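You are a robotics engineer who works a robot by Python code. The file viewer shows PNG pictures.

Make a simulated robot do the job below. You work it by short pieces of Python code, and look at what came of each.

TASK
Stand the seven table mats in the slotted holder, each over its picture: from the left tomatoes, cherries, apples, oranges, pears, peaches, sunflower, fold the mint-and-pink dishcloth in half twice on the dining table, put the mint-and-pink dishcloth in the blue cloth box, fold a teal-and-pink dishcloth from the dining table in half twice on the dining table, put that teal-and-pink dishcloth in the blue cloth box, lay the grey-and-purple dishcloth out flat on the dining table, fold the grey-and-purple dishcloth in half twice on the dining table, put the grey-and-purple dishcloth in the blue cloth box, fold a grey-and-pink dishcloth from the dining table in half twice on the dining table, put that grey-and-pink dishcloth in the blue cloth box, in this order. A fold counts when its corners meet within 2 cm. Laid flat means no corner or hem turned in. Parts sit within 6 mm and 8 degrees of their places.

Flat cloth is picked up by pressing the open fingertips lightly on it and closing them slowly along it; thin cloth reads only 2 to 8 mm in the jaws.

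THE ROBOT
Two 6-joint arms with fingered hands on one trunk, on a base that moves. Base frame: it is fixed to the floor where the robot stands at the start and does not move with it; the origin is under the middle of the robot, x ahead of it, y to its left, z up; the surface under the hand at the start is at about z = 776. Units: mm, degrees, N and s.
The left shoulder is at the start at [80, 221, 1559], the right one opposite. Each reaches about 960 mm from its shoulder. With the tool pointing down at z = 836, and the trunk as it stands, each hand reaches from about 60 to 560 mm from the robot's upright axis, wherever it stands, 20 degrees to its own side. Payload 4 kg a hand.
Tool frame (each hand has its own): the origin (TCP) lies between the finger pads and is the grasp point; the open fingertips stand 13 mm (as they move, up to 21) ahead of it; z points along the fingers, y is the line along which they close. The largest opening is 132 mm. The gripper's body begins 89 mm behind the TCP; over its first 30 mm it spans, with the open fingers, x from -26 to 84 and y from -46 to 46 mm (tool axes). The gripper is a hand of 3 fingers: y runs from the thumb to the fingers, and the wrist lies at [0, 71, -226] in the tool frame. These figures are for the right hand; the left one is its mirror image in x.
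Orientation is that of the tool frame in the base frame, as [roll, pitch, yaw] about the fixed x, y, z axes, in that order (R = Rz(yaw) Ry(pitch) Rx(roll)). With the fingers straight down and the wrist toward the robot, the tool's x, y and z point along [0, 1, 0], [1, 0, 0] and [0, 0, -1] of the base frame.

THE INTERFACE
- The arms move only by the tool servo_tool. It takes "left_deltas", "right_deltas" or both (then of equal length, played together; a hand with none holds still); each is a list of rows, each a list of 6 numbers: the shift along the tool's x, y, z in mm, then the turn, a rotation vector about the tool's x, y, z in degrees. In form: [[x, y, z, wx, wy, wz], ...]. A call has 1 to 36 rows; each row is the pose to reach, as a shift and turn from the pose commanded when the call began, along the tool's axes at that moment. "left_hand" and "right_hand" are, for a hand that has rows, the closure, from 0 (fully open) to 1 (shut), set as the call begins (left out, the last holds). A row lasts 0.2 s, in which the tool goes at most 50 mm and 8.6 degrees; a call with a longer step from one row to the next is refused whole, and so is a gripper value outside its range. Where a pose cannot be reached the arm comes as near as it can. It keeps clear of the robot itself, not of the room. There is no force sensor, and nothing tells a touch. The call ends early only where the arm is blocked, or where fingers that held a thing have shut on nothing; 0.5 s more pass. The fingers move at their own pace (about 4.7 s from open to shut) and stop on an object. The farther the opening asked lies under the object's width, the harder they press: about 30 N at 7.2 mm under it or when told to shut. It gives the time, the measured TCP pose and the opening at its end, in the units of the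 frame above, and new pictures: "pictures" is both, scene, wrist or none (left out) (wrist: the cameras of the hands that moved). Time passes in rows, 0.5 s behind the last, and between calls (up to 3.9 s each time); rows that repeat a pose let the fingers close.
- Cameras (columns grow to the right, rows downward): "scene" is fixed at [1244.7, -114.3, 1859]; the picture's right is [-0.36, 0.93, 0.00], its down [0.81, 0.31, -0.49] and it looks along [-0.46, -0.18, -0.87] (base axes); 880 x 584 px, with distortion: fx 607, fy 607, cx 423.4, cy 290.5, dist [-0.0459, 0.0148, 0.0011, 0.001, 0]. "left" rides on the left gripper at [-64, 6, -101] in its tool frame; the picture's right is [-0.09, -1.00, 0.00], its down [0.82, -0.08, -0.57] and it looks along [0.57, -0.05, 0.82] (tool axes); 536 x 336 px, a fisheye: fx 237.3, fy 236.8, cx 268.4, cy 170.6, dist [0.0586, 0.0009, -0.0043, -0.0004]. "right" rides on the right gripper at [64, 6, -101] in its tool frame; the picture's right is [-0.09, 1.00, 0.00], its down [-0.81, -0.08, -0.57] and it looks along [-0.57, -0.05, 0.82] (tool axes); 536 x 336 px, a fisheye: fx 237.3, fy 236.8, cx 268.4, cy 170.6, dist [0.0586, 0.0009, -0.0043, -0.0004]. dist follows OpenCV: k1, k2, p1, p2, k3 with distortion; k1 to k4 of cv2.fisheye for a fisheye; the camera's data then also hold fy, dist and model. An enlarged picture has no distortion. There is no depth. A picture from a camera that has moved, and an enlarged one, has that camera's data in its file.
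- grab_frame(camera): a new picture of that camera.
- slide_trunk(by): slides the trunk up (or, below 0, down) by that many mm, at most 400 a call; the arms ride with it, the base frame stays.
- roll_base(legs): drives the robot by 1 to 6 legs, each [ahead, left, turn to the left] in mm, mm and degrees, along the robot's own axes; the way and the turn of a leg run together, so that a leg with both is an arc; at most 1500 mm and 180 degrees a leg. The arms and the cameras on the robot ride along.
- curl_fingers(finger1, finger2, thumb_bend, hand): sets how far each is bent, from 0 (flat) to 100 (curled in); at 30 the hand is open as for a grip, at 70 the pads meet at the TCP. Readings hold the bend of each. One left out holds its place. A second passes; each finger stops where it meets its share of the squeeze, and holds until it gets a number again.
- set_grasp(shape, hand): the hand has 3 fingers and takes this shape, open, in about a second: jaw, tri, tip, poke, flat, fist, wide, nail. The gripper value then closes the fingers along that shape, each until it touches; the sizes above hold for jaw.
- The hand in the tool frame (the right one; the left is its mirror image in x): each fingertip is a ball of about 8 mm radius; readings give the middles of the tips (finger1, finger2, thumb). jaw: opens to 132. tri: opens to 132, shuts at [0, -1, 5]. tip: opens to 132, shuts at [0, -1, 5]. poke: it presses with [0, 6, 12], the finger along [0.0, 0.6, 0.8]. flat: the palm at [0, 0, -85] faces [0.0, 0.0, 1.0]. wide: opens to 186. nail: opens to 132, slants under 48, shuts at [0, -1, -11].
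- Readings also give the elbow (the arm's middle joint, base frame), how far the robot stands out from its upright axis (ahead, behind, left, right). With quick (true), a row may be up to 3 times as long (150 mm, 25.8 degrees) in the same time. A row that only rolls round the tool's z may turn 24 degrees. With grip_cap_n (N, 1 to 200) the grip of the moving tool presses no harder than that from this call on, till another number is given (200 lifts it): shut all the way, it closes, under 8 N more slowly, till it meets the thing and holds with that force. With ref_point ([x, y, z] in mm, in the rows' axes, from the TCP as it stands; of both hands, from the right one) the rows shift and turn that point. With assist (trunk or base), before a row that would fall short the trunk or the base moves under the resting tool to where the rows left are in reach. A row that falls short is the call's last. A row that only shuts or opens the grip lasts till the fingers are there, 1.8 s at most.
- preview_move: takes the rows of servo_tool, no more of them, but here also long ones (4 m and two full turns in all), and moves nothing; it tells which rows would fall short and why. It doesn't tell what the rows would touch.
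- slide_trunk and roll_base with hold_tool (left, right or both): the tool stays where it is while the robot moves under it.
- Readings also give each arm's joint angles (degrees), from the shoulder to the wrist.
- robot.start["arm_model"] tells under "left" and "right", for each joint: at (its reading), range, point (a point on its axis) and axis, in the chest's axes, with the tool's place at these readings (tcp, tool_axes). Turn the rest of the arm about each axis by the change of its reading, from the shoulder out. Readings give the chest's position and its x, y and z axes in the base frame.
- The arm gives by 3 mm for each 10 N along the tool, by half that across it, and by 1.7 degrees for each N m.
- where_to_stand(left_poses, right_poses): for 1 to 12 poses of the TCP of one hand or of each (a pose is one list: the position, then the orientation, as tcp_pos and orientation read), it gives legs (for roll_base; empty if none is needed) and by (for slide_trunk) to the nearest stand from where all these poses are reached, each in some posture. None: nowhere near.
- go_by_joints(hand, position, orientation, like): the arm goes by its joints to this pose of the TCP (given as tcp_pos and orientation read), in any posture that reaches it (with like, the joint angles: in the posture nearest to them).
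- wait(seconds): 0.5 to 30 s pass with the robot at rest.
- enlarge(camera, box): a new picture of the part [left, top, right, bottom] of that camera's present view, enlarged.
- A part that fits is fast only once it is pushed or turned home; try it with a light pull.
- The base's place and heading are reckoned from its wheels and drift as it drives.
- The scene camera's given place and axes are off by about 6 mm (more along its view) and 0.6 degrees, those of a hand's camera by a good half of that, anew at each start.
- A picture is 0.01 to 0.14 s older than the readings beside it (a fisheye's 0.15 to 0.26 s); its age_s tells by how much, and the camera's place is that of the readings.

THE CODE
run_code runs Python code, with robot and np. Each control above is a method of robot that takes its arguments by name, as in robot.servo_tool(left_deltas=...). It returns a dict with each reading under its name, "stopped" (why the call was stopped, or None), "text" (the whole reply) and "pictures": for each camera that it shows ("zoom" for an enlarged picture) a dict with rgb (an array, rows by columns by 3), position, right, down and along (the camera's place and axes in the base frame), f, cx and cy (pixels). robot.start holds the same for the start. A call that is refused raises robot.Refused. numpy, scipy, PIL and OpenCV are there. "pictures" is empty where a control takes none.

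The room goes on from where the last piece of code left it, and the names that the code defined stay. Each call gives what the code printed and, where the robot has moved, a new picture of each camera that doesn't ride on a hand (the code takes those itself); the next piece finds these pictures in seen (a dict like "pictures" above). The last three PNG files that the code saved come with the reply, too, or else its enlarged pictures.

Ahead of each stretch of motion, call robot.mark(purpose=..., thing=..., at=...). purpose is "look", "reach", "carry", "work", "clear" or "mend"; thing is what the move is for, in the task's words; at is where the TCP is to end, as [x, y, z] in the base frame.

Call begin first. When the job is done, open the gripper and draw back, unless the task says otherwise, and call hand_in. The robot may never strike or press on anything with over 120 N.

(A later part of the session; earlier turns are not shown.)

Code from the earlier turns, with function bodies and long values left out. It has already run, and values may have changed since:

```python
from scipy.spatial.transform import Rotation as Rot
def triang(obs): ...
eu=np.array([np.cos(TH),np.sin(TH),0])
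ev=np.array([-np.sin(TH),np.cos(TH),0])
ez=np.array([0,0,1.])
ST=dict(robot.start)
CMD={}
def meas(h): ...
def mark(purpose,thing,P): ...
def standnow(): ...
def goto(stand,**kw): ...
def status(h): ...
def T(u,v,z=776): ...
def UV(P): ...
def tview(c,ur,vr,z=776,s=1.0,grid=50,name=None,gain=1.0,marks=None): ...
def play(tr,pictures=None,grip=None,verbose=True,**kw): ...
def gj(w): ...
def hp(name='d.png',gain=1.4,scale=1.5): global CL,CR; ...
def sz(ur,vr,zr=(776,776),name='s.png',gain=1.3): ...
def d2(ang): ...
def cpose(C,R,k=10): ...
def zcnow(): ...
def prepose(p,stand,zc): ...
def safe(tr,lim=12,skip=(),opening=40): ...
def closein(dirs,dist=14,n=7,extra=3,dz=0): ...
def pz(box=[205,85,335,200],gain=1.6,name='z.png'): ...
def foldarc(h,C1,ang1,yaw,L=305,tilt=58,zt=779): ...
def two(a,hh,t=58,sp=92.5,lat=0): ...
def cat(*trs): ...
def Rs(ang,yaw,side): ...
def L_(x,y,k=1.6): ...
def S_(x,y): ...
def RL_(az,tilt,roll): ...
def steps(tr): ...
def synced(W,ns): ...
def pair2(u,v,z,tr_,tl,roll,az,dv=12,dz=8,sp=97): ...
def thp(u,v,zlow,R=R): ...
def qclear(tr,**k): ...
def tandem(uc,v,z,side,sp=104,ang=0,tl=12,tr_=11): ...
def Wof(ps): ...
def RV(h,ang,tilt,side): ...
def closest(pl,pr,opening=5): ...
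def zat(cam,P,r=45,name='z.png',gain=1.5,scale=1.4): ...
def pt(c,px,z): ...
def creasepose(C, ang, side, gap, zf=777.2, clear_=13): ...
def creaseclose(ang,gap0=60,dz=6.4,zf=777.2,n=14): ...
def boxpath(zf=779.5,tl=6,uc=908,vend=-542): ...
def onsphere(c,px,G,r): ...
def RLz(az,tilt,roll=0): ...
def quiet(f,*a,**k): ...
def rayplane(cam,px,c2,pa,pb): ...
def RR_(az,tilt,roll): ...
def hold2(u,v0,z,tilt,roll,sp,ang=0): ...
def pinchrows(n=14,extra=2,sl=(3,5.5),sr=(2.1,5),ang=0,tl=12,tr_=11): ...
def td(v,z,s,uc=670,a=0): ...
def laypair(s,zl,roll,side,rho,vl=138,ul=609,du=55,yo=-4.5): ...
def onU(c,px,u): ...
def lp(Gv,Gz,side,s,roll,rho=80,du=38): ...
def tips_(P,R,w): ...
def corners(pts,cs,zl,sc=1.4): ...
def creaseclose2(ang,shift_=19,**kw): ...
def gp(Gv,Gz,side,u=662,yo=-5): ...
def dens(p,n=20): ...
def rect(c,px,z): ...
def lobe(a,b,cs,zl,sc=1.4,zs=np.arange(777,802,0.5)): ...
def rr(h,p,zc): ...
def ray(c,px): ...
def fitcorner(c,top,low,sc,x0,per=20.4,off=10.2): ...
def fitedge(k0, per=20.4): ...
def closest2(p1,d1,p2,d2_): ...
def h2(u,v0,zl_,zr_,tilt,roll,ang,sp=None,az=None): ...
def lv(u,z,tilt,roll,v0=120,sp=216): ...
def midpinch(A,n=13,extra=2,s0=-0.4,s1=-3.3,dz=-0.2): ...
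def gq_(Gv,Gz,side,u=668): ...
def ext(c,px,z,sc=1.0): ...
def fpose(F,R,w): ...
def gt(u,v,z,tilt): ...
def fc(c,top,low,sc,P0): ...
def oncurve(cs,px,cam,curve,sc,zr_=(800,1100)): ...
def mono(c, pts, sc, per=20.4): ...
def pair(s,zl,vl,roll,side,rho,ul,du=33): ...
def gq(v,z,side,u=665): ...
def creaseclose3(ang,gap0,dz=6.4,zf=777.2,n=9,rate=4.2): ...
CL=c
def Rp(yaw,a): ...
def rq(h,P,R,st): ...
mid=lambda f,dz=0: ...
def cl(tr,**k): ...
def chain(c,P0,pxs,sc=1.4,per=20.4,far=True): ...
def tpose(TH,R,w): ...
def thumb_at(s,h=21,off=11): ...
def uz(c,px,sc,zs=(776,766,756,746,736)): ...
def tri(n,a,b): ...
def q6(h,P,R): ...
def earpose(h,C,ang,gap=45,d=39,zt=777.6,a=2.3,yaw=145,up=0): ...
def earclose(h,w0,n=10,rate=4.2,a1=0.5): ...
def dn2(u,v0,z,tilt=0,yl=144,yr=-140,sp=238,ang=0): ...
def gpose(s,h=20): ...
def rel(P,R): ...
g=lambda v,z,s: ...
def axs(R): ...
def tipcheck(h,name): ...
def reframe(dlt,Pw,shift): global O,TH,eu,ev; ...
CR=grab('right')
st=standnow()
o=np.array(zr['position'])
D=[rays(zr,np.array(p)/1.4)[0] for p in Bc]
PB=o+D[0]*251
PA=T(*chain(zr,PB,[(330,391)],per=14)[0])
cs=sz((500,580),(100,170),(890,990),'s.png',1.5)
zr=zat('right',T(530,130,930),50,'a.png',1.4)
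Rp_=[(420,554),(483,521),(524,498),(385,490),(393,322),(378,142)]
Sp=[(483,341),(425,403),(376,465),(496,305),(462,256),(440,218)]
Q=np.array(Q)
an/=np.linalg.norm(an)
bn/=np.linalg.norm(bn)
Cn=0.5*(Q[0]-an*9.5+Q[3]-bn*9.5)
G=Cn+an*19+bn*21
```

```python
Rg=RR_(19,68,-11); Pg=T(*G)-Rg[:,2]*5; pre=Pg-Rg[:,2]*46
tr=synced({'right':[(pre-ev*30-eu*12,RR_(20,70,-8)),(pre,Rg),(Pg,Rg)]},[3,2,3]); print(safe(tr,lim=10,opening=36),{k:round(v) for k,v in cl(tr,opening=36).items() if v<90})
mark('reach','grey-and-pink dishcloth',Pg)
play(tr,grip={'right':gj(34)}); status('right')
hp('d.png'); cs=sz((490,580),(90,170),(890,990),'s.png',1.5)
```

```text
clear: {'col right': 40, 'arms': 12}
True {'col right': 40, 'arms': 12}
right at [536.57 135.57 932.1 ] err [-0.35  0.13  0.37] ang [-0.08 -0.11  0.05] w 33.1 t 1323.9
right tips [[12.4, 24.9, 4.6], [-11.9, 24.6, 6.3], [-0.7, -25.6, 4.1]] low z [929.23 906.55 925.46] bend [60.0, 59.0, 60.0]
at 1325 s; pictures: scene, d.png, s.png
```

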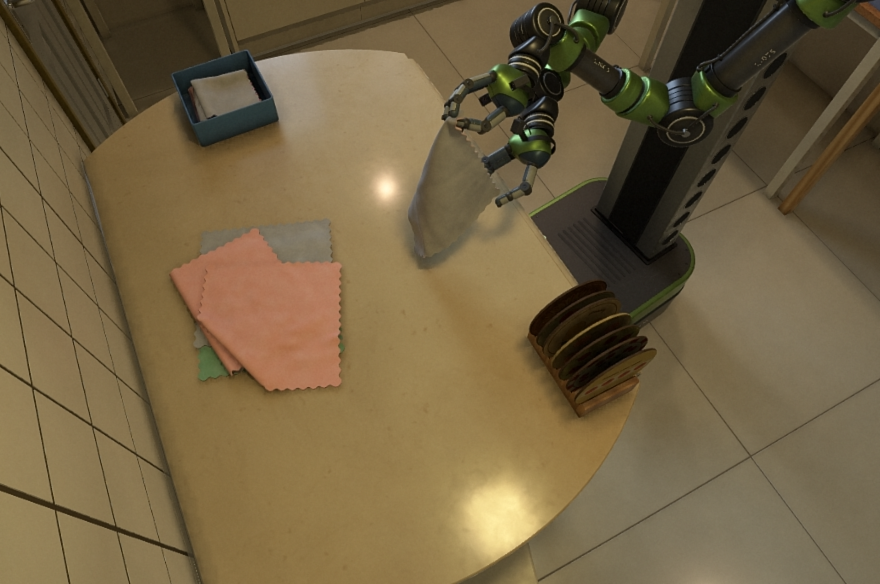

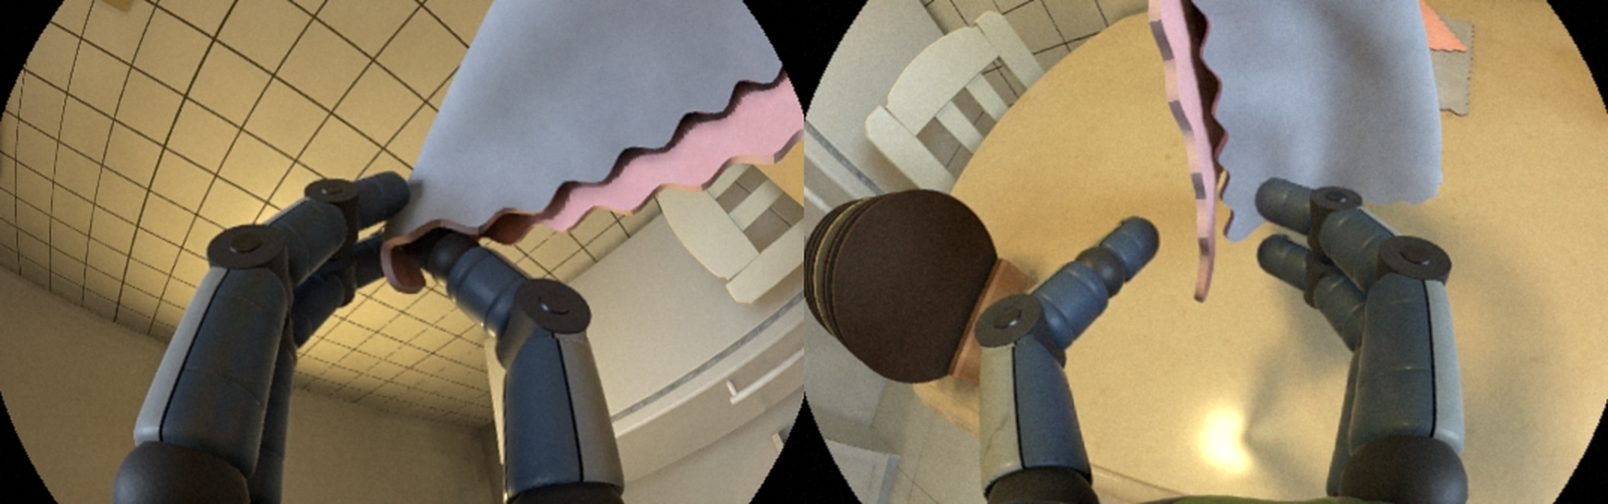

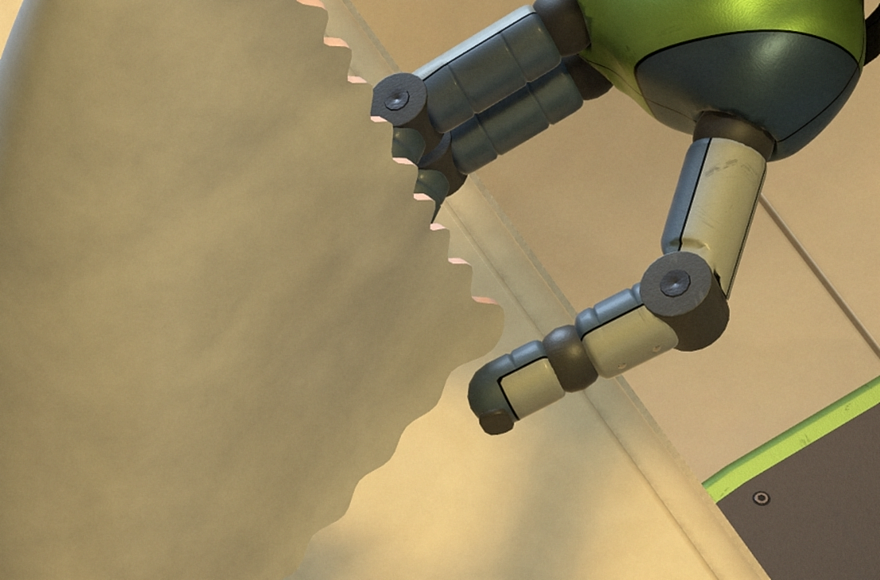

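```python
play({'right':[CMD['right']]*8},grip={'right':1},grip_cap_n=12); status('right')
hp('d.png'); zr=zat('right',meas('right')[0],60,'a.png',1.5)
```

```text
right at [536.5  135.64 932.  ] err [-0.42  0.21  0.27] ang [-0.08 -0.11  0.05] w 0.0 t 1328.8
right tips [[12.4, 5.3, 5.8], [-12.1, 5.5, 5.8], [0.3, -6.2, 5.7]] low z [932.15 909.84 922.22] bend [71.0, 71.0, 70.0]
at 1329 s; pictures: scene, d.png, a.png
```

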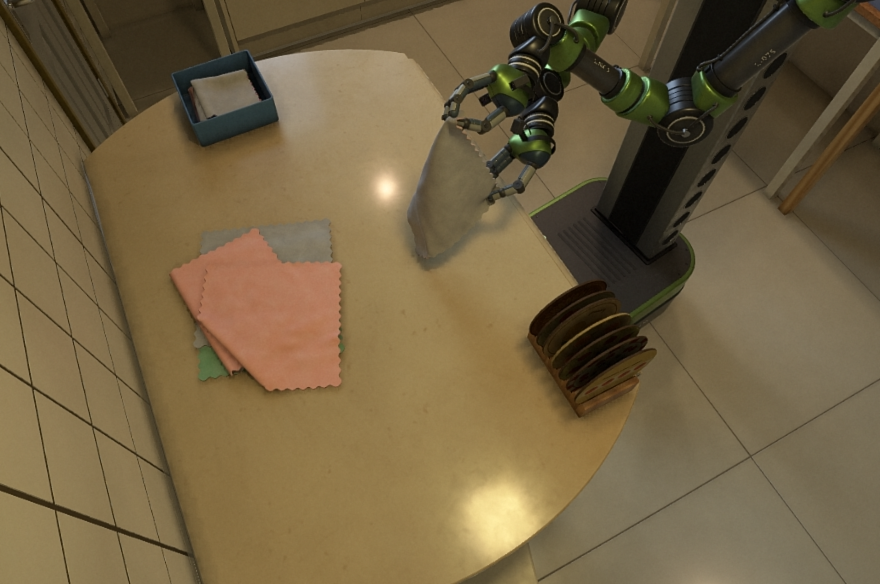

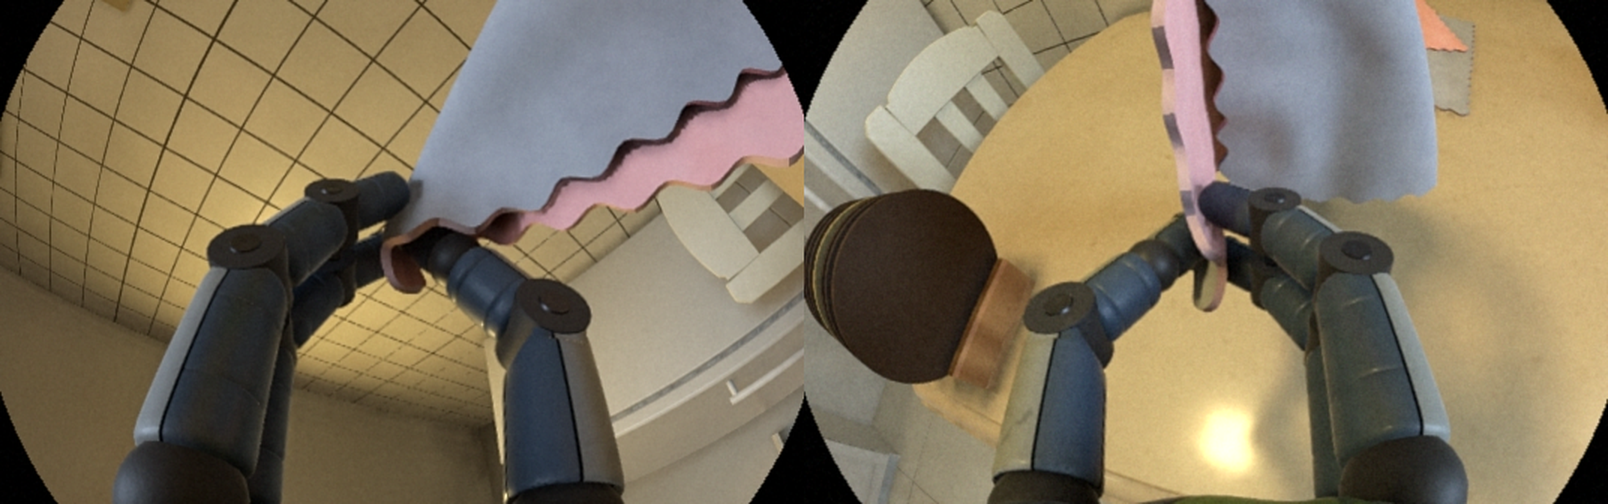

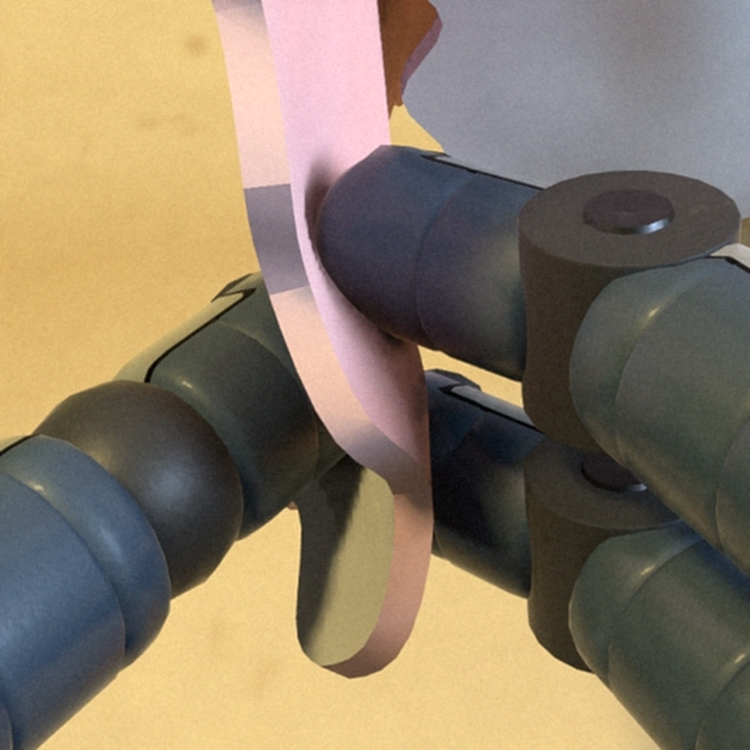

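```python
def RX(sg,be=0,az=0): return Rot.from_rotvec(np.radians(be)*d2(az+90)).as_matrix()@Rs(az,90,-sg)
print(axs(RX(45,20,0)))
st=standnow(); zc=zcnow()
for P in [(480,258,1068),(550,258,990),(640,258,886),(520,258,810)]:
    print(P)
    for sg,be,az in [(45,0,0),(60,0,0),(45,15,0),(60,20,0),(60,20,15),(70,35,15),(75,45,15),(45,0,10)]:
        print('  ',(sg,be,az),rq('left',P,RX(sg,be,az),st), q6('left',P,RX(sg,be,az)))
```

```text
[[-0.94, 0.0, 0.34], [-0.24, 0.71, -0.66], [-0.24, -0.71, -0.66]]
(480, 258, 1068)
   (45, 0, 0) None [-113, 120]
   (60, 0, 0) [18, 21, 89, 110, -110, 116] [-110, 116]
   (45, 15, 0) None [-113, 132]
   (60, 20, 0) [17, 24, 85, 107, -107, 133] [-107, 133]
   (60, 20, 15) [20, 15, 97, 102, -95, 134] [-95, 134]
   (70, 35, 15) [21, 12, 94, 106, -87, 143] [-87, 143]
   (75, 45, 15) [21, 10, 95, 106, -82, 151] [-82, 151]
   (45, 0, 10) [17, 18, 104, 94, -105, 122] [-105, 122]
(550, 258, 990)
   (45, 0, 0) [13, 30, 72, 89, -111, 101] [-111, 101]
   (60, 0, 0) None [-112, 96]
   (45, 15, 0) [12, 35, 63, 88, -112, 112] [-112, 112]
   (60, 20, 0) [14, 35, 53, 100, -109, 112] [-109, 112]
   (60, 20, 15) [16, 24, 72, 100, -95, 117] [-95, 117]
   (70, 35, 15) [17, 22, 67, 106, -88, 126] [-88, 126]
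   (75, 45, 15) [17, 20, 68, 108, -83, 133] [-83, 133]
   (45, 0, 10) [14, 24, 81, 88, -103, 105] [-103, 105]
(640, 258, 886)
   (45, 0, 0) None None
   (60, 0, 0) None None
   (45, 15, 0) None None
   (60, 20, 0) None None
   (60, 20, 15) None None
   (70, 35, 15) None None
   (75, 45, 15) None None
   (45, 0, 10) [10, 48, 22, 82, -97, 69] [-97, 69]
(520, 258, 810)
   (45, 0, 0) [14, 31, 40, 78, -109, 68] [-109, 68]
   (60, 0, 0) None None
   (45, 15, 0) None None
   (60, 20, 0) None None
   (60, 20, 15) [17, 34, 23, 94, -101, 77] [-101, 77]
   (70, 35, 15) None None
   (75, 45, 15) None None
   (45, 0, 10) [15, 22, 54, 82, -102, 75] [-102, 75]
at 1329 s; pictures: none, as the robot has not moved
```

```python
for S_ in [st,(60,20,5),(60,-40,0)]:
  print('stand',S_)
  for P,tl,ro in [((480,0,1068),76,80),((550,0,990),74,78),((640,0,886),68,72),((520,0,810),62,66)]:
    print(P,'R',rq('right',(P[0],-178,P[2]),RR_(0,tl,ro),S_))
    print('    ',[((sg,be,az),(rq('left',(P[0],58,P[2]),RX(sg,be,az),S_) or [None]*6)[2:]) for sg,be,az in [(45,0,0),(60,20,0),(75,40,10)]])
```

```text
stand [-17.84  36.79   8.28]
(480, 0, 1068) R None
     [((45, 0, 0), [105, 86, -93, 123]), ((60, 20, 0), [96, 99, -86, 132]), ((75, 40, 10), [101, 104, -63, 142])]
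(550, 0, 990) R [13, -15, 131, 11, -83, 4]
     [((45, 0, 0), [82, 85, -91, 105]), ((60, 20, 0), [68, 99, -88, 114]), ((75, 40, 10), [75, 111, -67, 124])]
(640, 0, 886) R [13, -2, 104, 14, -75, 6]
     [((45, 0, 0), [None, None, None, None]), ((60, 20, 0), [None, None, None, None]), ((75, 40, 10), [None, None, None, None])]
(520, 0, 810) R [16, -18, 109, 20, -70, 4]
     [((45, 0, 0), [55, 85, -89, 77]), ((60, 20, 0), [None, None, None, None]), ((75, 40, 10), [None, None, None, None])]
stand (60, 20, 5)
(480, 0, 1068) R None
     [((45, 0, 0), [122, 88, -95, 127]), ((60, 20, 0), [113, 100, -88, 136]), ((75, 40, 10), [116, 104, -67, 144])]
(550, 0, 990) R [5, -26, 139, 8, -79, 8]
     [((45, 0, 0), [101, 87, -94, 111]), ((60, 20, 0), [90, 100, -90, 121]), ((75, 40, 10), [93, 109, -69, 130])]
(640, 0, 886) R [6, -12, 114, 13, -74, 9]
     [((45, 0, 0), [65, 85, -92, 88]), ((60, 20, 0), [41, 99, -94, 93]), ((75, 40, 10), [47, 116, -78, 105])]
(520, 0, 810) R [9, -28, 116, 19, -66, 7]
     [((45, 0, 0), [78, 85, -92, 82]), ((60, 20, 0), [57, 98, -95, 90]), ((75, 40, 10), [54, 117, -83, 98])]
stand (60, -40, 0)
(480, 0, 1068) R None
     [((45, 0, 0), [124, 95, -104, 127]), ((60, 20, 0), [114, 104, -97, 139]), ((75, 40, 10), [116, 107, -78, 147])]
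(550, 0, 990) R [-17, -21, 136, -2, -80, 24]
     [((45, 0, 0), [104, 90, -103, 112]), ((60, 20, 0), [91, 102, -98, 123]), ((75, 40, 10), [94, 109, -79, 133])]
(640, 0, 886) R [-11, -8, 111, 7, -72, 21]
     [((45, 0, 0), [69, 85, -100, 89]), ((60, 20, 0), [46, 97, -100, 96]), ((75, 40, 10), [50, 113, -84, 109])]
(520, 0, 810) R [-14, -24, 114, 10, -63, 27]
     [((45, 0, 0), [80, 84, -102, 82]), ((60, 20, 0), [59, 95, -104, 92]), ((75, 40, 10), [56, 111, -92, 102])]
at 1329 s; pictures: none, as the robot has not moved
```

```python
def laypts(E,v0,sp=232):
    out=[]
    for du,z,tl,ro,sg,be in [(-2,1062,76,80,62,22),(-14,1036,76,80,62,22),(55,988,74,78,58,18),(100,945,72,76,55,12),(152,886,68,72,50,5),(76,834,64,68,45,0),(25,810,62,66,42,0)]:
        out.append(((E+du,v0+sp/2,z),RX(sg,be,5),(E+du,v0-sp/2,z),RR_(0,tl,ro)))
    return out
res=[]
for v0 in (-60,-90):
  for su in (-20,10,40,70):
    for sv in (80,37,0,-40):
      for hd in (-20,-12,-4,4):
        qs=[(rq('left',a,b,(su,sv,hd)),rq('right',c,d,(su,sv,hd))) for a,b,c,d in laypts(490,v0)]
        if all(a and b for a,b in qs):
            res.append((v0,su,sv,hd,min(a[2] for a,b in qs),min(a[4] for a,b in qs),max(b[2] for a,b in qs),min(b[4] for a,b in qs),max(abs(b[5]) for a,b in qs)))
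for r in res: print(r)
```

```text
(-60, -20, 80, -20, 67, -86, 132, -94, 5)
(-60, -20, 80, -12, 59, -84, 136, -94, 4)
(-60, -20, 80, -4, 48, -83, 141, -94, 3)
(-60, -20, 37, -20, 66, -91, 132, -93, 11)
(-60, -20, 37, -12, 58, -89, 137, -93, 11)
(-60, -20, 37, -4, 48, -87, 141, -93, 10)
(-60, -20, 0, -20, 65, -96, 131, -93, 17)
(-60, -20, 0, -12, 57, -93, 136, -93, 17)
(-60, -20, 0, -4, 47, -91, 141, -93, 16)
(-60, -20, -40, -20, 62, -101, 130, -93, 23)
(-60, -20, -40, -12, 55, -98, 135, -93, 24)
(-60, -20, -40, -4, 44, -95, 140, -93, 24)
(-60, 10, 80, -20, 74, -86, 136, -94, 4)
(-60, 10, 80, -12, 68, -84, 141, -94, 4)
(-60, 10, 37, -20, 74, -91, 136, -93, 11)
(-60, 10, 37, -12, 67, -89, 141, -93, 11)
(-60, 10, 0, -20, 72, -97, 136, -93, 17)
(-60, 10, 0, -12, 66, -93, 141, -93, 18)
(-60, 10, -40, -20, 70, -103, 135, -93, 24)
(-60, 10, -40, -12, 64, -99, 139, -93, 25)
(-60, 10, -40, -4, 56, -96, 144, -92, 25)
(-60, 40, 80, -20, 81, -86, 141, -94, 4)
(-60, 40, 37, -20, 80, -92, 141, -93, 11)
(-60, 40, 0, -20, 79, -98, 140, -93, 18)
(-60, 40, -40, -20, 77, -105, 139, -93, 26)
(-60, 40, -40, -12, 72, -100, 143, -92, 27)
(-60, 70, -40, -20, 83, -106, 143, -93, 27)
(-90, -20, 80, -20, 67, -83, 131, -95, 3)
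(-90, -20, 80, -12, 58, -81, 136, -95, 4)
(-90, -20, 80, -4, 47, -80, 140, -96, 7)
(-90, -20, 80, 4, 28, -80, 144, -96, 11)
(-90, -20, 37, -20, 67, -88, 132, -94, 6)
(-90, -20, 37, -12, 59, -86, 137, -94, 6)
(-90, -20, 37, -4, 48, -84, 141, -94, 5)
(-90, -20, 0, -20, 66, -92, 132, -93, 12)
(-90, -20, 0, -12, 58, -90, 137, -93, 12)
(-90, -20, 0, -4, 48, -88, 141, -93, 11)
(-90, -20, -40, -20, 64, -97, 131, -93, 19)
(-90, -20, -40, -12, 57, -94, 136, -93, 19)
(-90, -20, -40, -4, 46, -92, 141, -93, 18)
(-90, 10, 80, -20, 74, -83, 135, -95, 4)
(-90, 10, 80, -12, 67, -81, 140, -95, 6)
(-90, 10, 80, -4, 58, -79, 144, -95, 9)
(-90, 10, 37, -20, 74, -88, 136, -94, 6)
(-90, 10, 37, -12, 68, -86, 141, -94, 6)
(-90, 10, 0, -20, 74, -92, 136, -93, 12)
(-90, 10, 0, -12, 67, -90, 141, -93, 12)
(-90, 10, -40, -20, 72, -98, 136, -93, 19)
(-90, 10, -40, -12, 66, -95, 140, -93, 20)
(-90, 40, 80, -20, 81, -83, 140, -95, 5)
(-90, 40, 80, -12, 75, -80, 144, -95, 8)
(-90, 40, 37, -20, 81, -88, 141, -94, 6)
(-90, 40, 0, -20, 80, -93, 141, -93, 12)
(-90, 40, -40, -20, 79, -100, 140, -93, 20)
(-90, 70, 80, -20, 87, -82, 144, -95, 7)
at 1329 s; pictures: none, as the robot has not moved
```

```python
SX=(-18,32,-13)
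mark('work','grey-and-pink dishcloth',T(595,-131,1136))
r=goto(SX); st=standnow(); zc=zcnow()
for h in ('left','right'): print(h,UV(meas(h)[0]),axs(meas(h)[1]),np.round(ST[h+'_joint angles']))
status('left'); status('right')
```

```text
stand [-19.49  28.49 -12.92] stopped None t 1330.5
left [ 594.1  -131.47 1137.  ] [[0.07, 0.57, 0.82], [-0.18, -0.8, 0.58], [0.98, -0.19, 0.04]] [-43.  16.   0. 106. -68. -91.  -4.]
right [536.47 -73.25 932.2 ] [[0.36, -0.2, 0.91], [-0.1, -0.98, -0.18], [0.93, -0.03, -0.38]] [-25. -10.   0. 108.  55. -31.  57.]
left tips [[-12.7, 4.4, 7.2], [12.4, 4.7, 6.3], [0.3, -7.4, 4.6]] low z [1121.5  1142.09 1124.16] bend [71.0, 71.0, 70.0]
right tips [[12.4, 5.3, 5.8], [-12.1, 5.5, 5.8], [0.3, -6.2, 5.7]] low z [932.35 910.04 922.41] bend [71.0, 71.0, 70.0]
at 1331 s; pictures: scene
```

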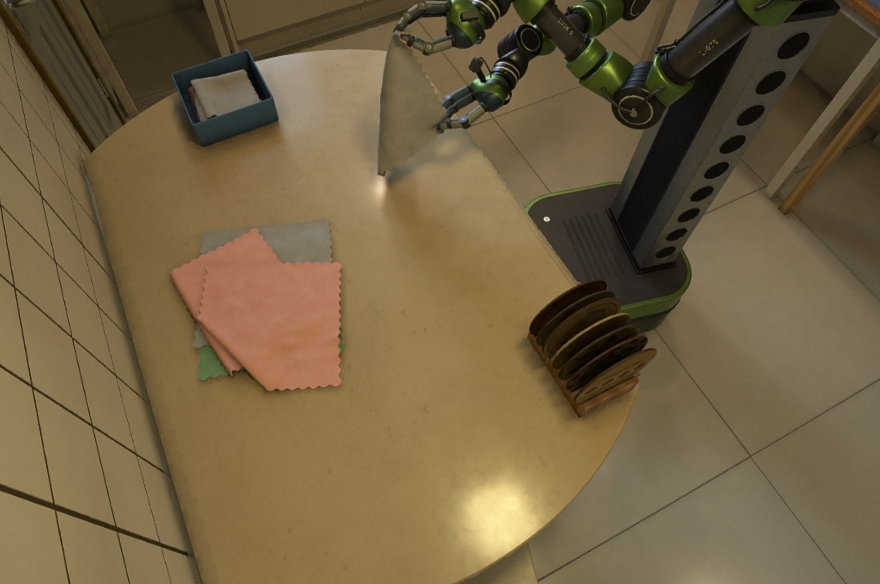

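```python
WL=[(T(590,-100,1134),RL_(-8,80,85)),(T(580,-50,1128),RL_(-4,48,35)),(T(560,-2,1120),RX(10,-12,0)),(T(530,36,1105),RX(40,8,3)),(T(506,56,1082),RX(62,22,5))]
WR=[(T(522,-115,952),RR_(0,70,5)),(T(512,-150,972),RR_(0,72,25)),(T(505,-168,1005),RR_(0,74,45)),(T(500,-174,1045),RR_(0,76,65)),(T(498,-174,1076),RR_(0,76,80))]
tr=synced({'left':WL,'right':WR},[7,6,5,4,3])
td=lambda tr:[round(np.linalg.norm((a[0]+a[1][:,2]*5)-(b[0]+b[1][:,2]*5))) for a,b in zip(tr['left'],tr['right'])]
print(len(tr['left']),td(tr))
print(safe(tr,lim=8,opening=10),{k:round(v) for k,v in cl(tr,opening=10).items() if v<90})
for a,b in zip(WL,WR): print(rq('left',UV(a[0]),a[1],st),rq('right',UV(b[0]),b[1],st))
```

```text
44 [222, 220, 216, 213, 210, 208, 205, 203, 200, 198, 196, 195, 194, 193, 192, 192, 192, 193, 193, 194, 195, 195, 196, 197, 198, 199, 200, 201, 203, 204, 205, 207, 210, 214, 214, 212, 213, 215, 218, 219, 221, 223, 225, 226]
unreachable left [ 554.43    5.87 1117.83]
clear: {'col left': 42, 'col right': 54, 'arms': 25}
False {'col left': 43, 'col right': 55, 'arms': 26}
[-33, 16, 120, -21, -100, 30] [-16, -11, 114, 52, -50, 45]
[-19, 23, 124, 20, -112, 82] [-11, -11, 120, 42, -65, 35]
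[-3, 28, 118, 48, -110, 133] [-10, -10, 126, 30, -77, 27]
[14, 19, 114, 82, -96, 140] [-13, -7, 132, 16, -87, 18]
[22, 6, 110, 100, -84, 138] [-16, -4, 136, 5, -96, 11]
at 1331 s; pictures: none, as the robot has not moved
```

```python
WL=[(T(594,-100,1132),RL_(-4,80,85)),(T(600,-55,1120),RL_(6,55,30)),(T(585,-8,1104),RX(15,-20,10)),(T(545,32,1096),RX(42,6,6)),(T(510,56,1082),RX(62,22,5))]
WR=[(T(522,-115,952),RR_(0,70,5)),(T(515,-150,972),RR_(0,72,25)),(T(510,-168,1005),RR_(0,74,45)),(T(505,-174,1045),RR_(0,76,65)),(T(500,-174,1076),RR_(0,76,80))]
tr=synced({'left':WL,'right':WR},[7,6,5,4,3])
print(len(tr['left']),td(tr))
ok=safe(tr,lim=8,opening=10); print(ok, min(q6('left',UV(p[0]),p[1])[0] for p in tr['left']))
if ok:
    mark('work','grey-and-pink dishcloth',WL[-1][0])
    play(tr); status('left'); status('right')
```

```text
44 [222, 219, 216, 213, 210, 207, 204, 202, 200, 198, 196, 195, 193, 193, 192, 192, 192, 192, 193, 193, 193, 194, 194, 195, 195, 195, 196, 197, 197, 198, 199, 200, 202, 206, 207, 205, 207, 210, 214, 217, 220, 222, 225, 226]
unreachable left [ 577.71   -0.41 1102.17]
clear: {'col left': 53, 'col right': 55, 'arms': 25}
False -115
at 1331 s; pictures: none, as the robot has not moved
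```

```python
hp('d.png'); cs=sz((440,620),(-230,110),(776,1100),'s.png',1.4)
```

```text
at 1335 s; pictures: d.png, s.png
```

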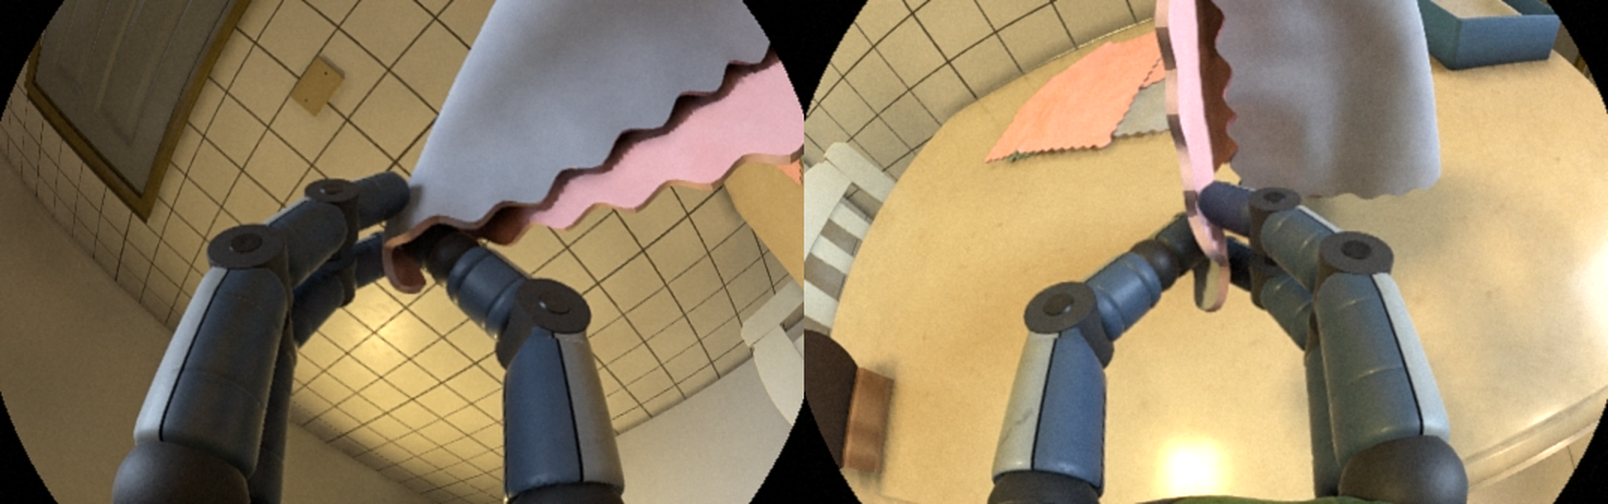

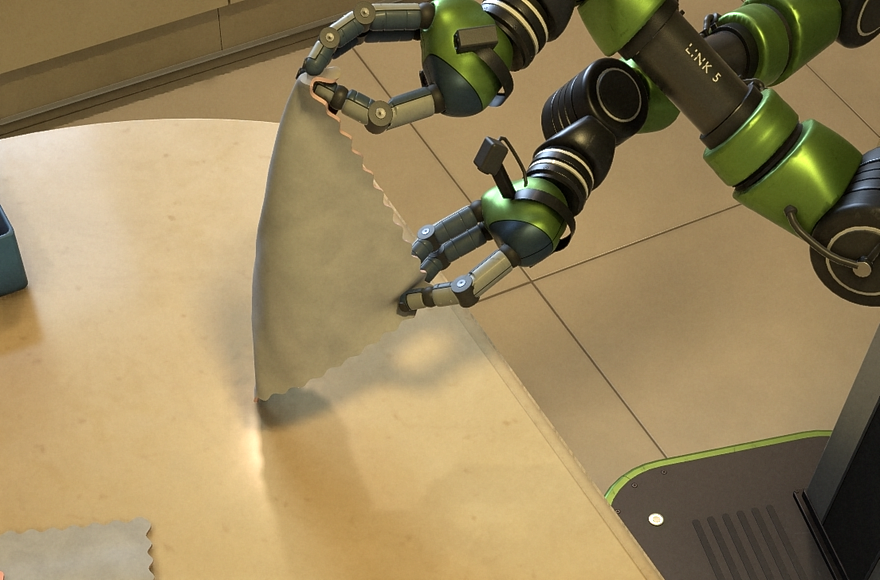

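```python
for w2,w3 in [((T(595,-55,1118),RL_(0,62,22)),(T(580,-8,1100),RX(28,-32,4))),((T(590,-55,1112),RL_(-4,64,15)),(T(575,-8,1095),RX(35,-35,0)))]:
    WL[1]=w2; WL[2]=w3; WL[3]=(T(542,32,1092),RX(50,0,5))
    tr=synced({'left':WL,'right':WR},[7,6,5,4,3])
    ok=safe(tr,lim=8,opening=10); print(ok,len(tr['left']),max(td(tr)), min(q6('left',UV(p[0]),p[1])[0] for p in tr['left']))
    if ok: break
if ok:
    mark('work','grey-and-pink dishcloth',WL[-1][0])
    play(tr); status('left'); status('right')
```

```text
clear: {'col left': 47, 'col right': 55, 'arms': 25}
True 44 226 -107
Traceback (most recent call last):
  File "code810", line 8, in <module>
    play(tr); status('left'); status('right')
    ~~~~^^^^
  File "code45", line 59, in play
    r=upd(robot.servo_tool(**a,**kw))
          ~~~~~~~~~~~~~~~~^^^^^^^^^^
Refused: row 33 steps farther than a row can; nothing moved
at 1335 s; pictures: scene
```

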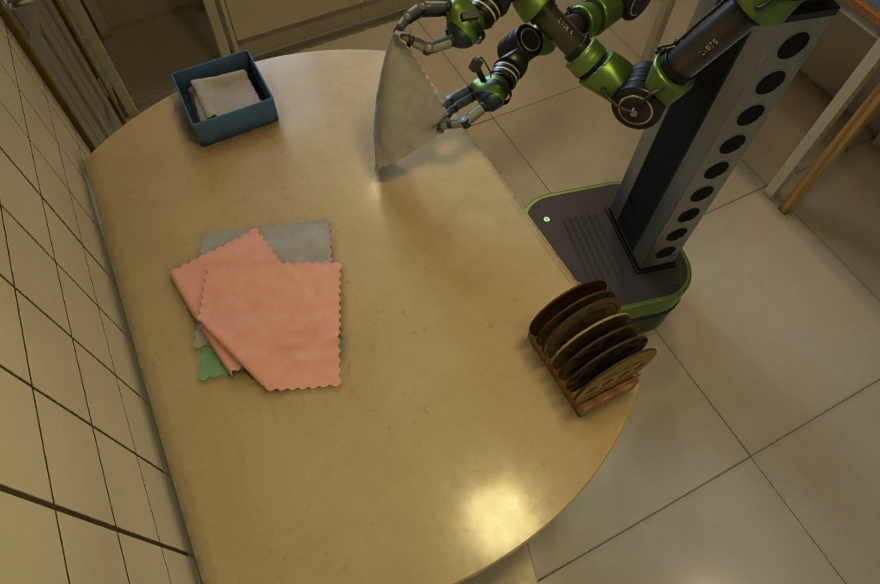

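```python
print(steps(tr))
tr=synced({'left':WL,'right':WR},[9,10,9,7,5]); n=len(tr['left']); print(n,steps(tr),safe(tr,lim=8,opening=10))
a,b=steps(tr)
if b<8.3:
    k=n//2
    play({h:p[:k] for h,p in tr.items()},verbose=False); play({h:p[k:] for h,p in tr.items()}); status('left'); status('right')
```

```text
(np.float64(8.903334106438825), np.float64(71.875427690024))
clear: {'col left': 48, 'col right': 55, 'arms': 24}
59 (np.float64(7.4807331596167135), np.float64(50.55332961903072)) True
at 1335 s; pictures: none, as the robot has not moved
```

```python
hp('d.png'); cs=sz((440,620),(-230,110),(776,1100),'s.png',1.4)
```

```text
at 1338 s; pictures: d.png, s.png
```

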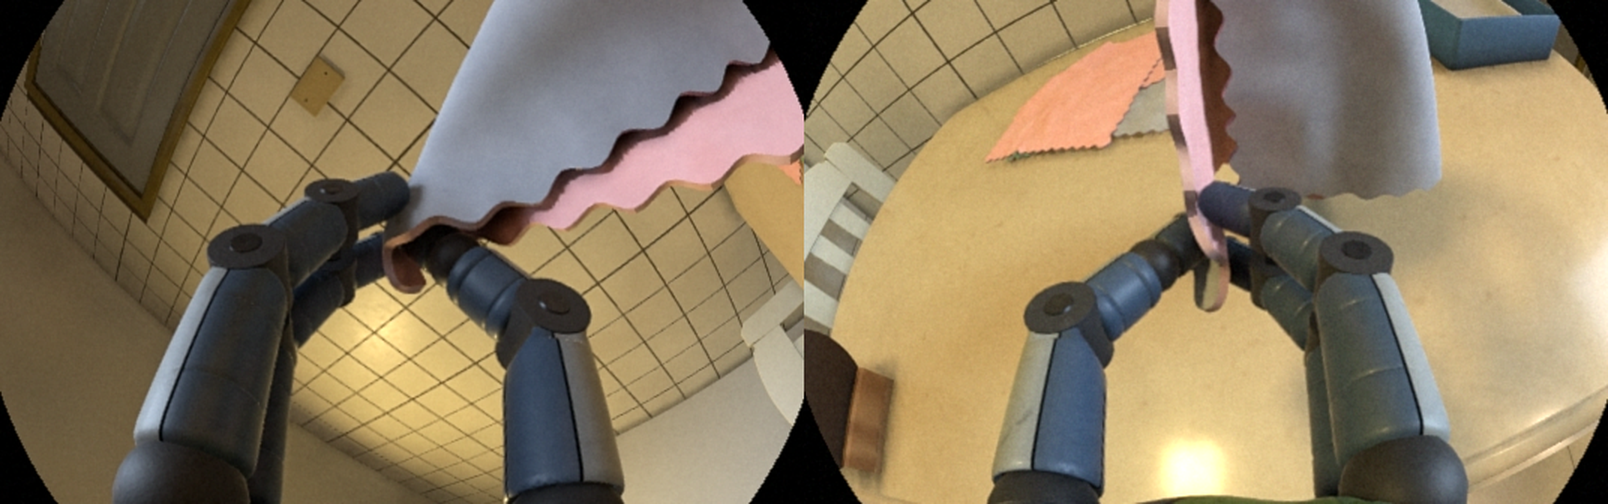

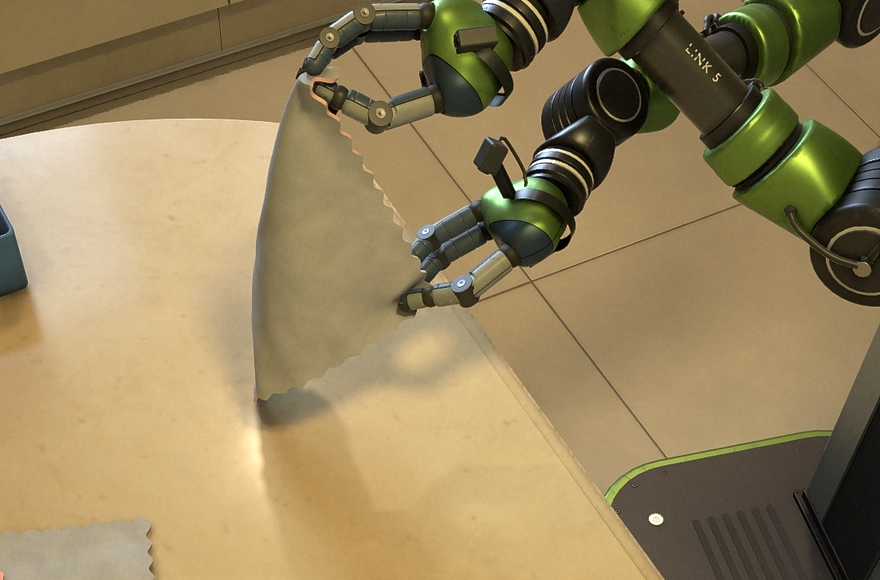

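```python
from scipy.spatial.transform import RotationSpline
from scipy.interpolate import PchipInterpolator
def synced2(W,ns):
    ts=np.r_[0,np.cumsum(ns)]; out={}
    for h,w in W.items():
        pts=[CMD[h]]+list(w); P=PchipInterpolator(ts,np.array([p[0] for p in pts])); S=RotationSpline(ts,Rot.from_matrix(np.array([p[1] for p in pts])))
        out[h]=[(P(t),S(t).as_matrix()) for t in range(1,ts[-1]+1)]
    return out
tr=synced2({'left':WL,'right':WR},[9,9,8,6,4]); n=len(tr['left']); a,b=steps(tr); ok=safe(tr,lim=8,opening=10); print(n,a,b,ok,max(td(tr)))
if ok and b<8.4:
    k=n//2
    play({h:p[:k] for h,p in tr.items()},verbose=False); play({h:p[k:] for h,p in tr.items()}); status('left'); status('right')
```

```text
clear: {'col right': 55, 'arms': 30}
36 10.739424911403818 7.7625346776329645 True 226
left at [ 509.82   55.12 1082.  ] err [-0.18 -0.88  0.  ] ang [-0.07 -0.16  0.14] w 0.0 t 1347.3
right at [ 499.45 -173.86 1075.5 ] err [-0.55  0.14 -0.5 ] ang [0.1  0.05 0.09] w 0.0 t 1347.3
left tips [[-12.0, 4.0, 6.8], [12.4, 4.7, 6.3], [0.3, -7.4, 4.6]] low z [1063.29 1072.   1077.16] bend [71.0, 71.0, 70.0]
right tips [[12.4, 5.3, 5.8], [-11.6, 4.1, 5.9], [0.3, -6.2, 5.7]] low z [1073.26 1068.   1059.24] bend [71.0, 71.0, 70.0]
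at 1347 s; pictures: scene
```

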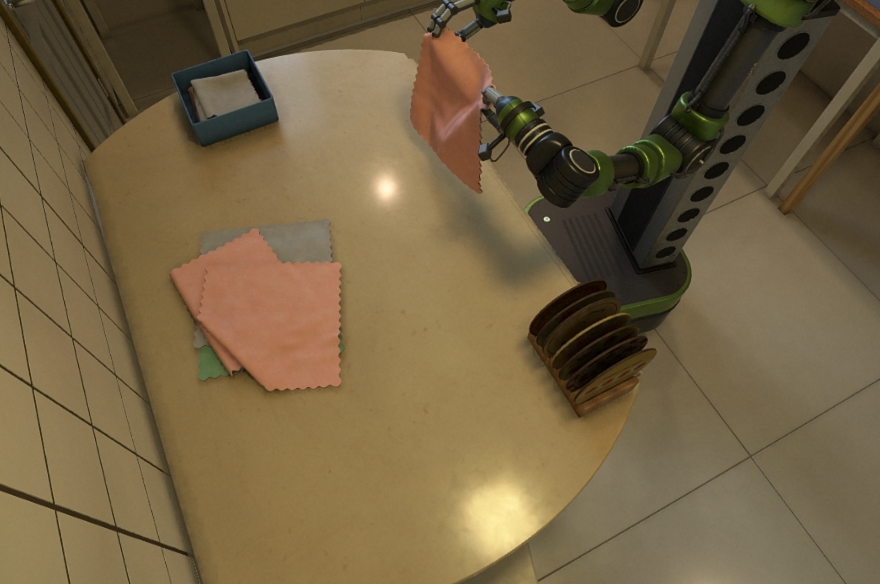

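```python
hp('d.png'); cs=sz((460,580),(-220,100),(790,1100),'s.png',1.4)
zl=zat('left',meas('left')[0],70,'a.png',1.5)
```

```text
at 1353 s; pictures: d.png, s.png, a.png
```

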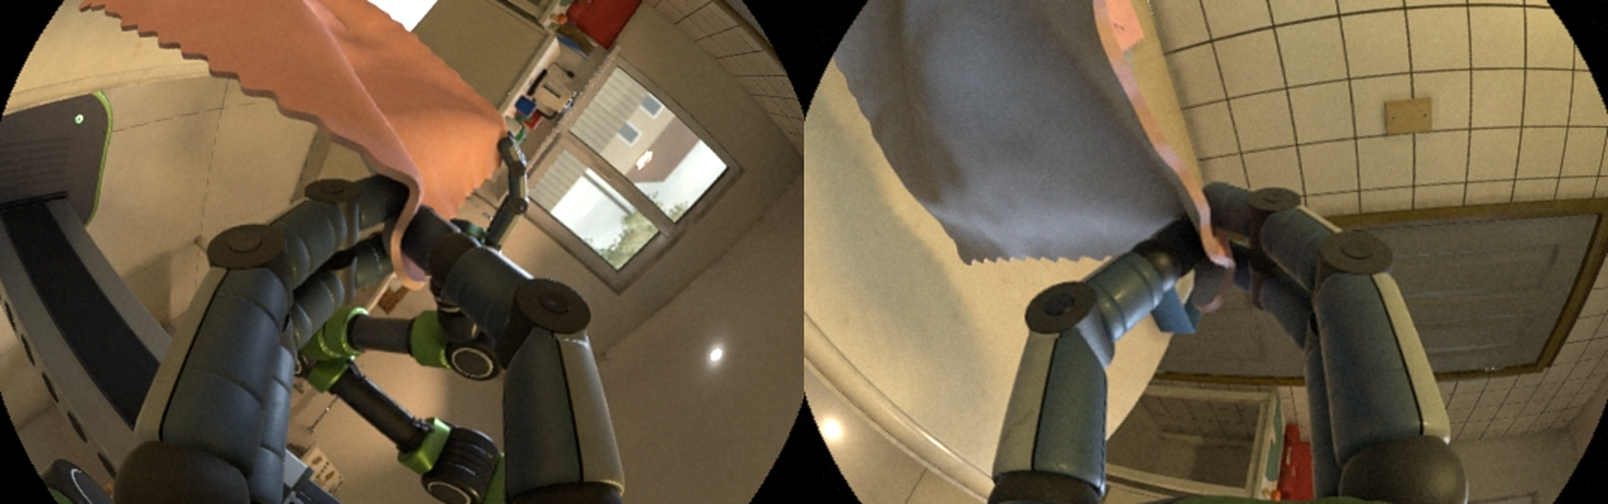

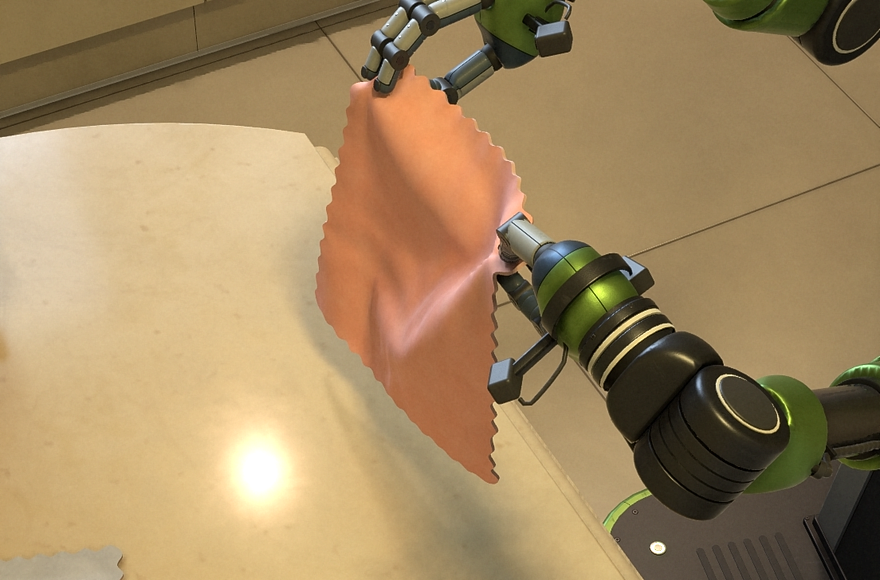

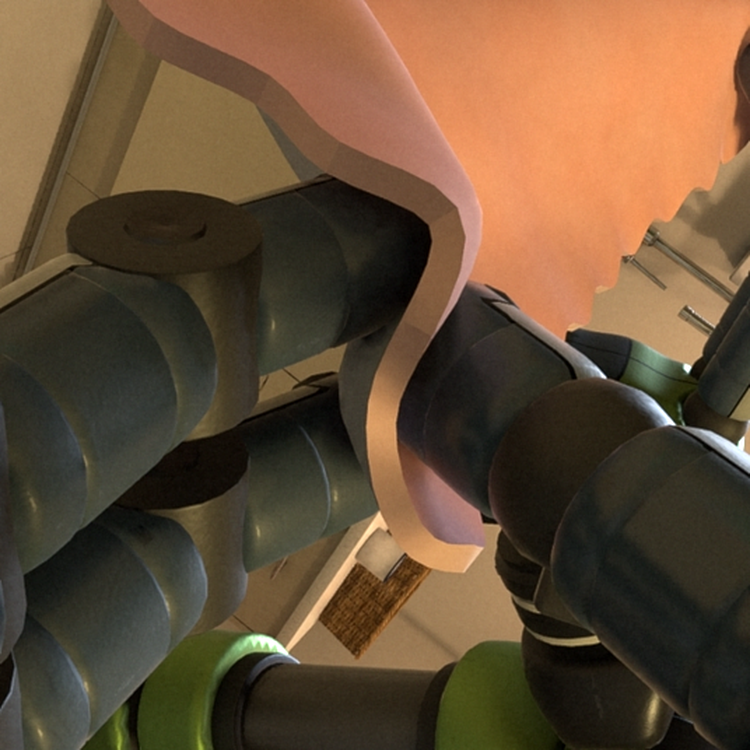

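```python
for c,a,b in [(CR,((960-804)/1.5,262/1.5),(320,307)),(CL,(80/1.5,6/1.5),(497,482))]:
    P,res=triang([(c,np.array(a)),(cs,np.array(b,float))]); print(UV(P),res)
def holdX(u,v0,z,tl,ro,sg,be,sp=234,ang=0,dul=6,dzl=2):
    C=T(u,v0,z); b=d2(ang+90)
    return (C+b*sp/2+d2(ang)*dul+ez*dzl,RX(sg,be,ang+3)),(C-b*sp/2,RR_(ang,tl,ro))
E=490; V0=-60
seq=[(-12,1042,76,80,62,24),(-16,1026,76,80,62,24),(25,1007,75,79,60,20),(55,985,74,78,58,18),(100,941,72,76,56,14),(135,901,70,74,52,8)]
W={'left':[],'right':[]}
for du,z,tl,ro,sg,be in seq:
    a,b=holdX(E+du,V0,z,tl,ro,sg,be); W['left'].append(a); W['right'].append(b)
tr=synced2(W,[3,2,3,3,4,4]); print(steps(tr),td(tr),safe(tr,lim=8,opening=10))
```

```text
[ 548.95 -203.42  826.82] [np.float64(0.5110260543189926), np.float64(0.5110260543190167)]
[510.56  67.62 844.17] [np.float64(0.7747079301146578), np.float64(0.7747079301145552)]
clear: {'mats left': 38, 'col right': 54}
(np.float64(18.685465986765482), np.float64(1.8846551719948035)) [228, 229, 230, 230, 230, 230, 230, 230, 230, 230, 230, 230, 230, 230, 230, 230, 230, 230, 230] True
at 1353 s; pictures: none, as the robot has not moved
```

```python
seq=[(-10,1048,76,80,62,22,14,-4),(-12,1030,76,80,62,22,18,-8),(25,1007,75,79,60,20,16,-7),(55,985,74,78,58,18,12,-4),(100,941,72,76,56,14,8,0),(135,901,70,74,52,8,6,2)]
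W={'left':[],'right':[]}
for du,z,tl,ro,sg,be,dul,dzl in seq:
    a,b=holdX(E+du,V0,z,tl,ro,sg,be,dul=dul,dzl=dzl); W['left'].append(a); W['right'].append(b)
tr=synced2(W,[3,2,3,3,4,4]); ok=safe(tr,lim=8,opening=10); print(steps(tr),max(td(tr)),ok)
if ok:
    mark('work','grey-and-pink dishcloth',W['right'][-1][0])
    play(tr); status('left'); status('right')
```

```text
clear: {'mats left': 38, 'col right': 57}
(np.float64(17.119327680765938), np.float64(1.892809762434655)) 230 True
left at [631.6   56.41 903.2 ] err [ 0.6  -0.59  0.2 ] ang [-0.03  0.11  0.21] w 0.0 t 1356.9
right at [ 624.92 -177.33  901.  ] err [-0.08 -0.33  0.  ] ang [ 0.08  0.07 -0.04] w 0.0 t 1356.9
left tips [[-12.0, 4.0, 6.8], [12.4, 4.7, 6.3], [0.3, -7.4, 4.6]] low z [886.28 889.39 897.21] bend [71.0, 71.0, 70.0]
right tips [[12.4, 5.3, 5.8], [-11.6, 4.1, 5.9], [0.3, -6.2, 5.7]] low z [899.01 891.68 884.52] bend [71.0, 71.0, 70.0]
at 1357 s; pictures: scene
```

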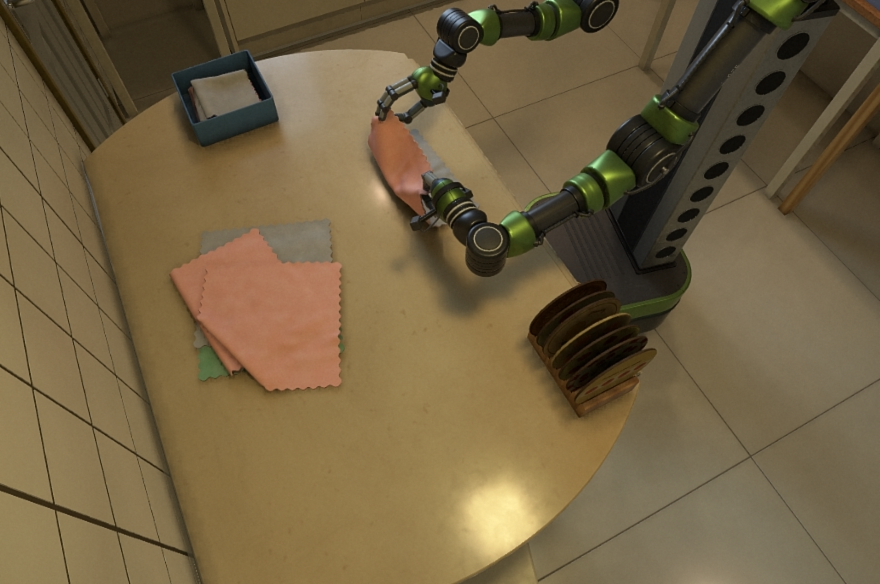

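```python
hp('d.png'); cs=sz((460,720),(-230,110),(776,900),'s.png',1.4)
tview(CL,(440,720),(-240,120),z=778,s=2.5,grid=20,name='t.png',gain=1.4);
```

```text
at 1357 s; pictures: d.png, s.png, t.png
```

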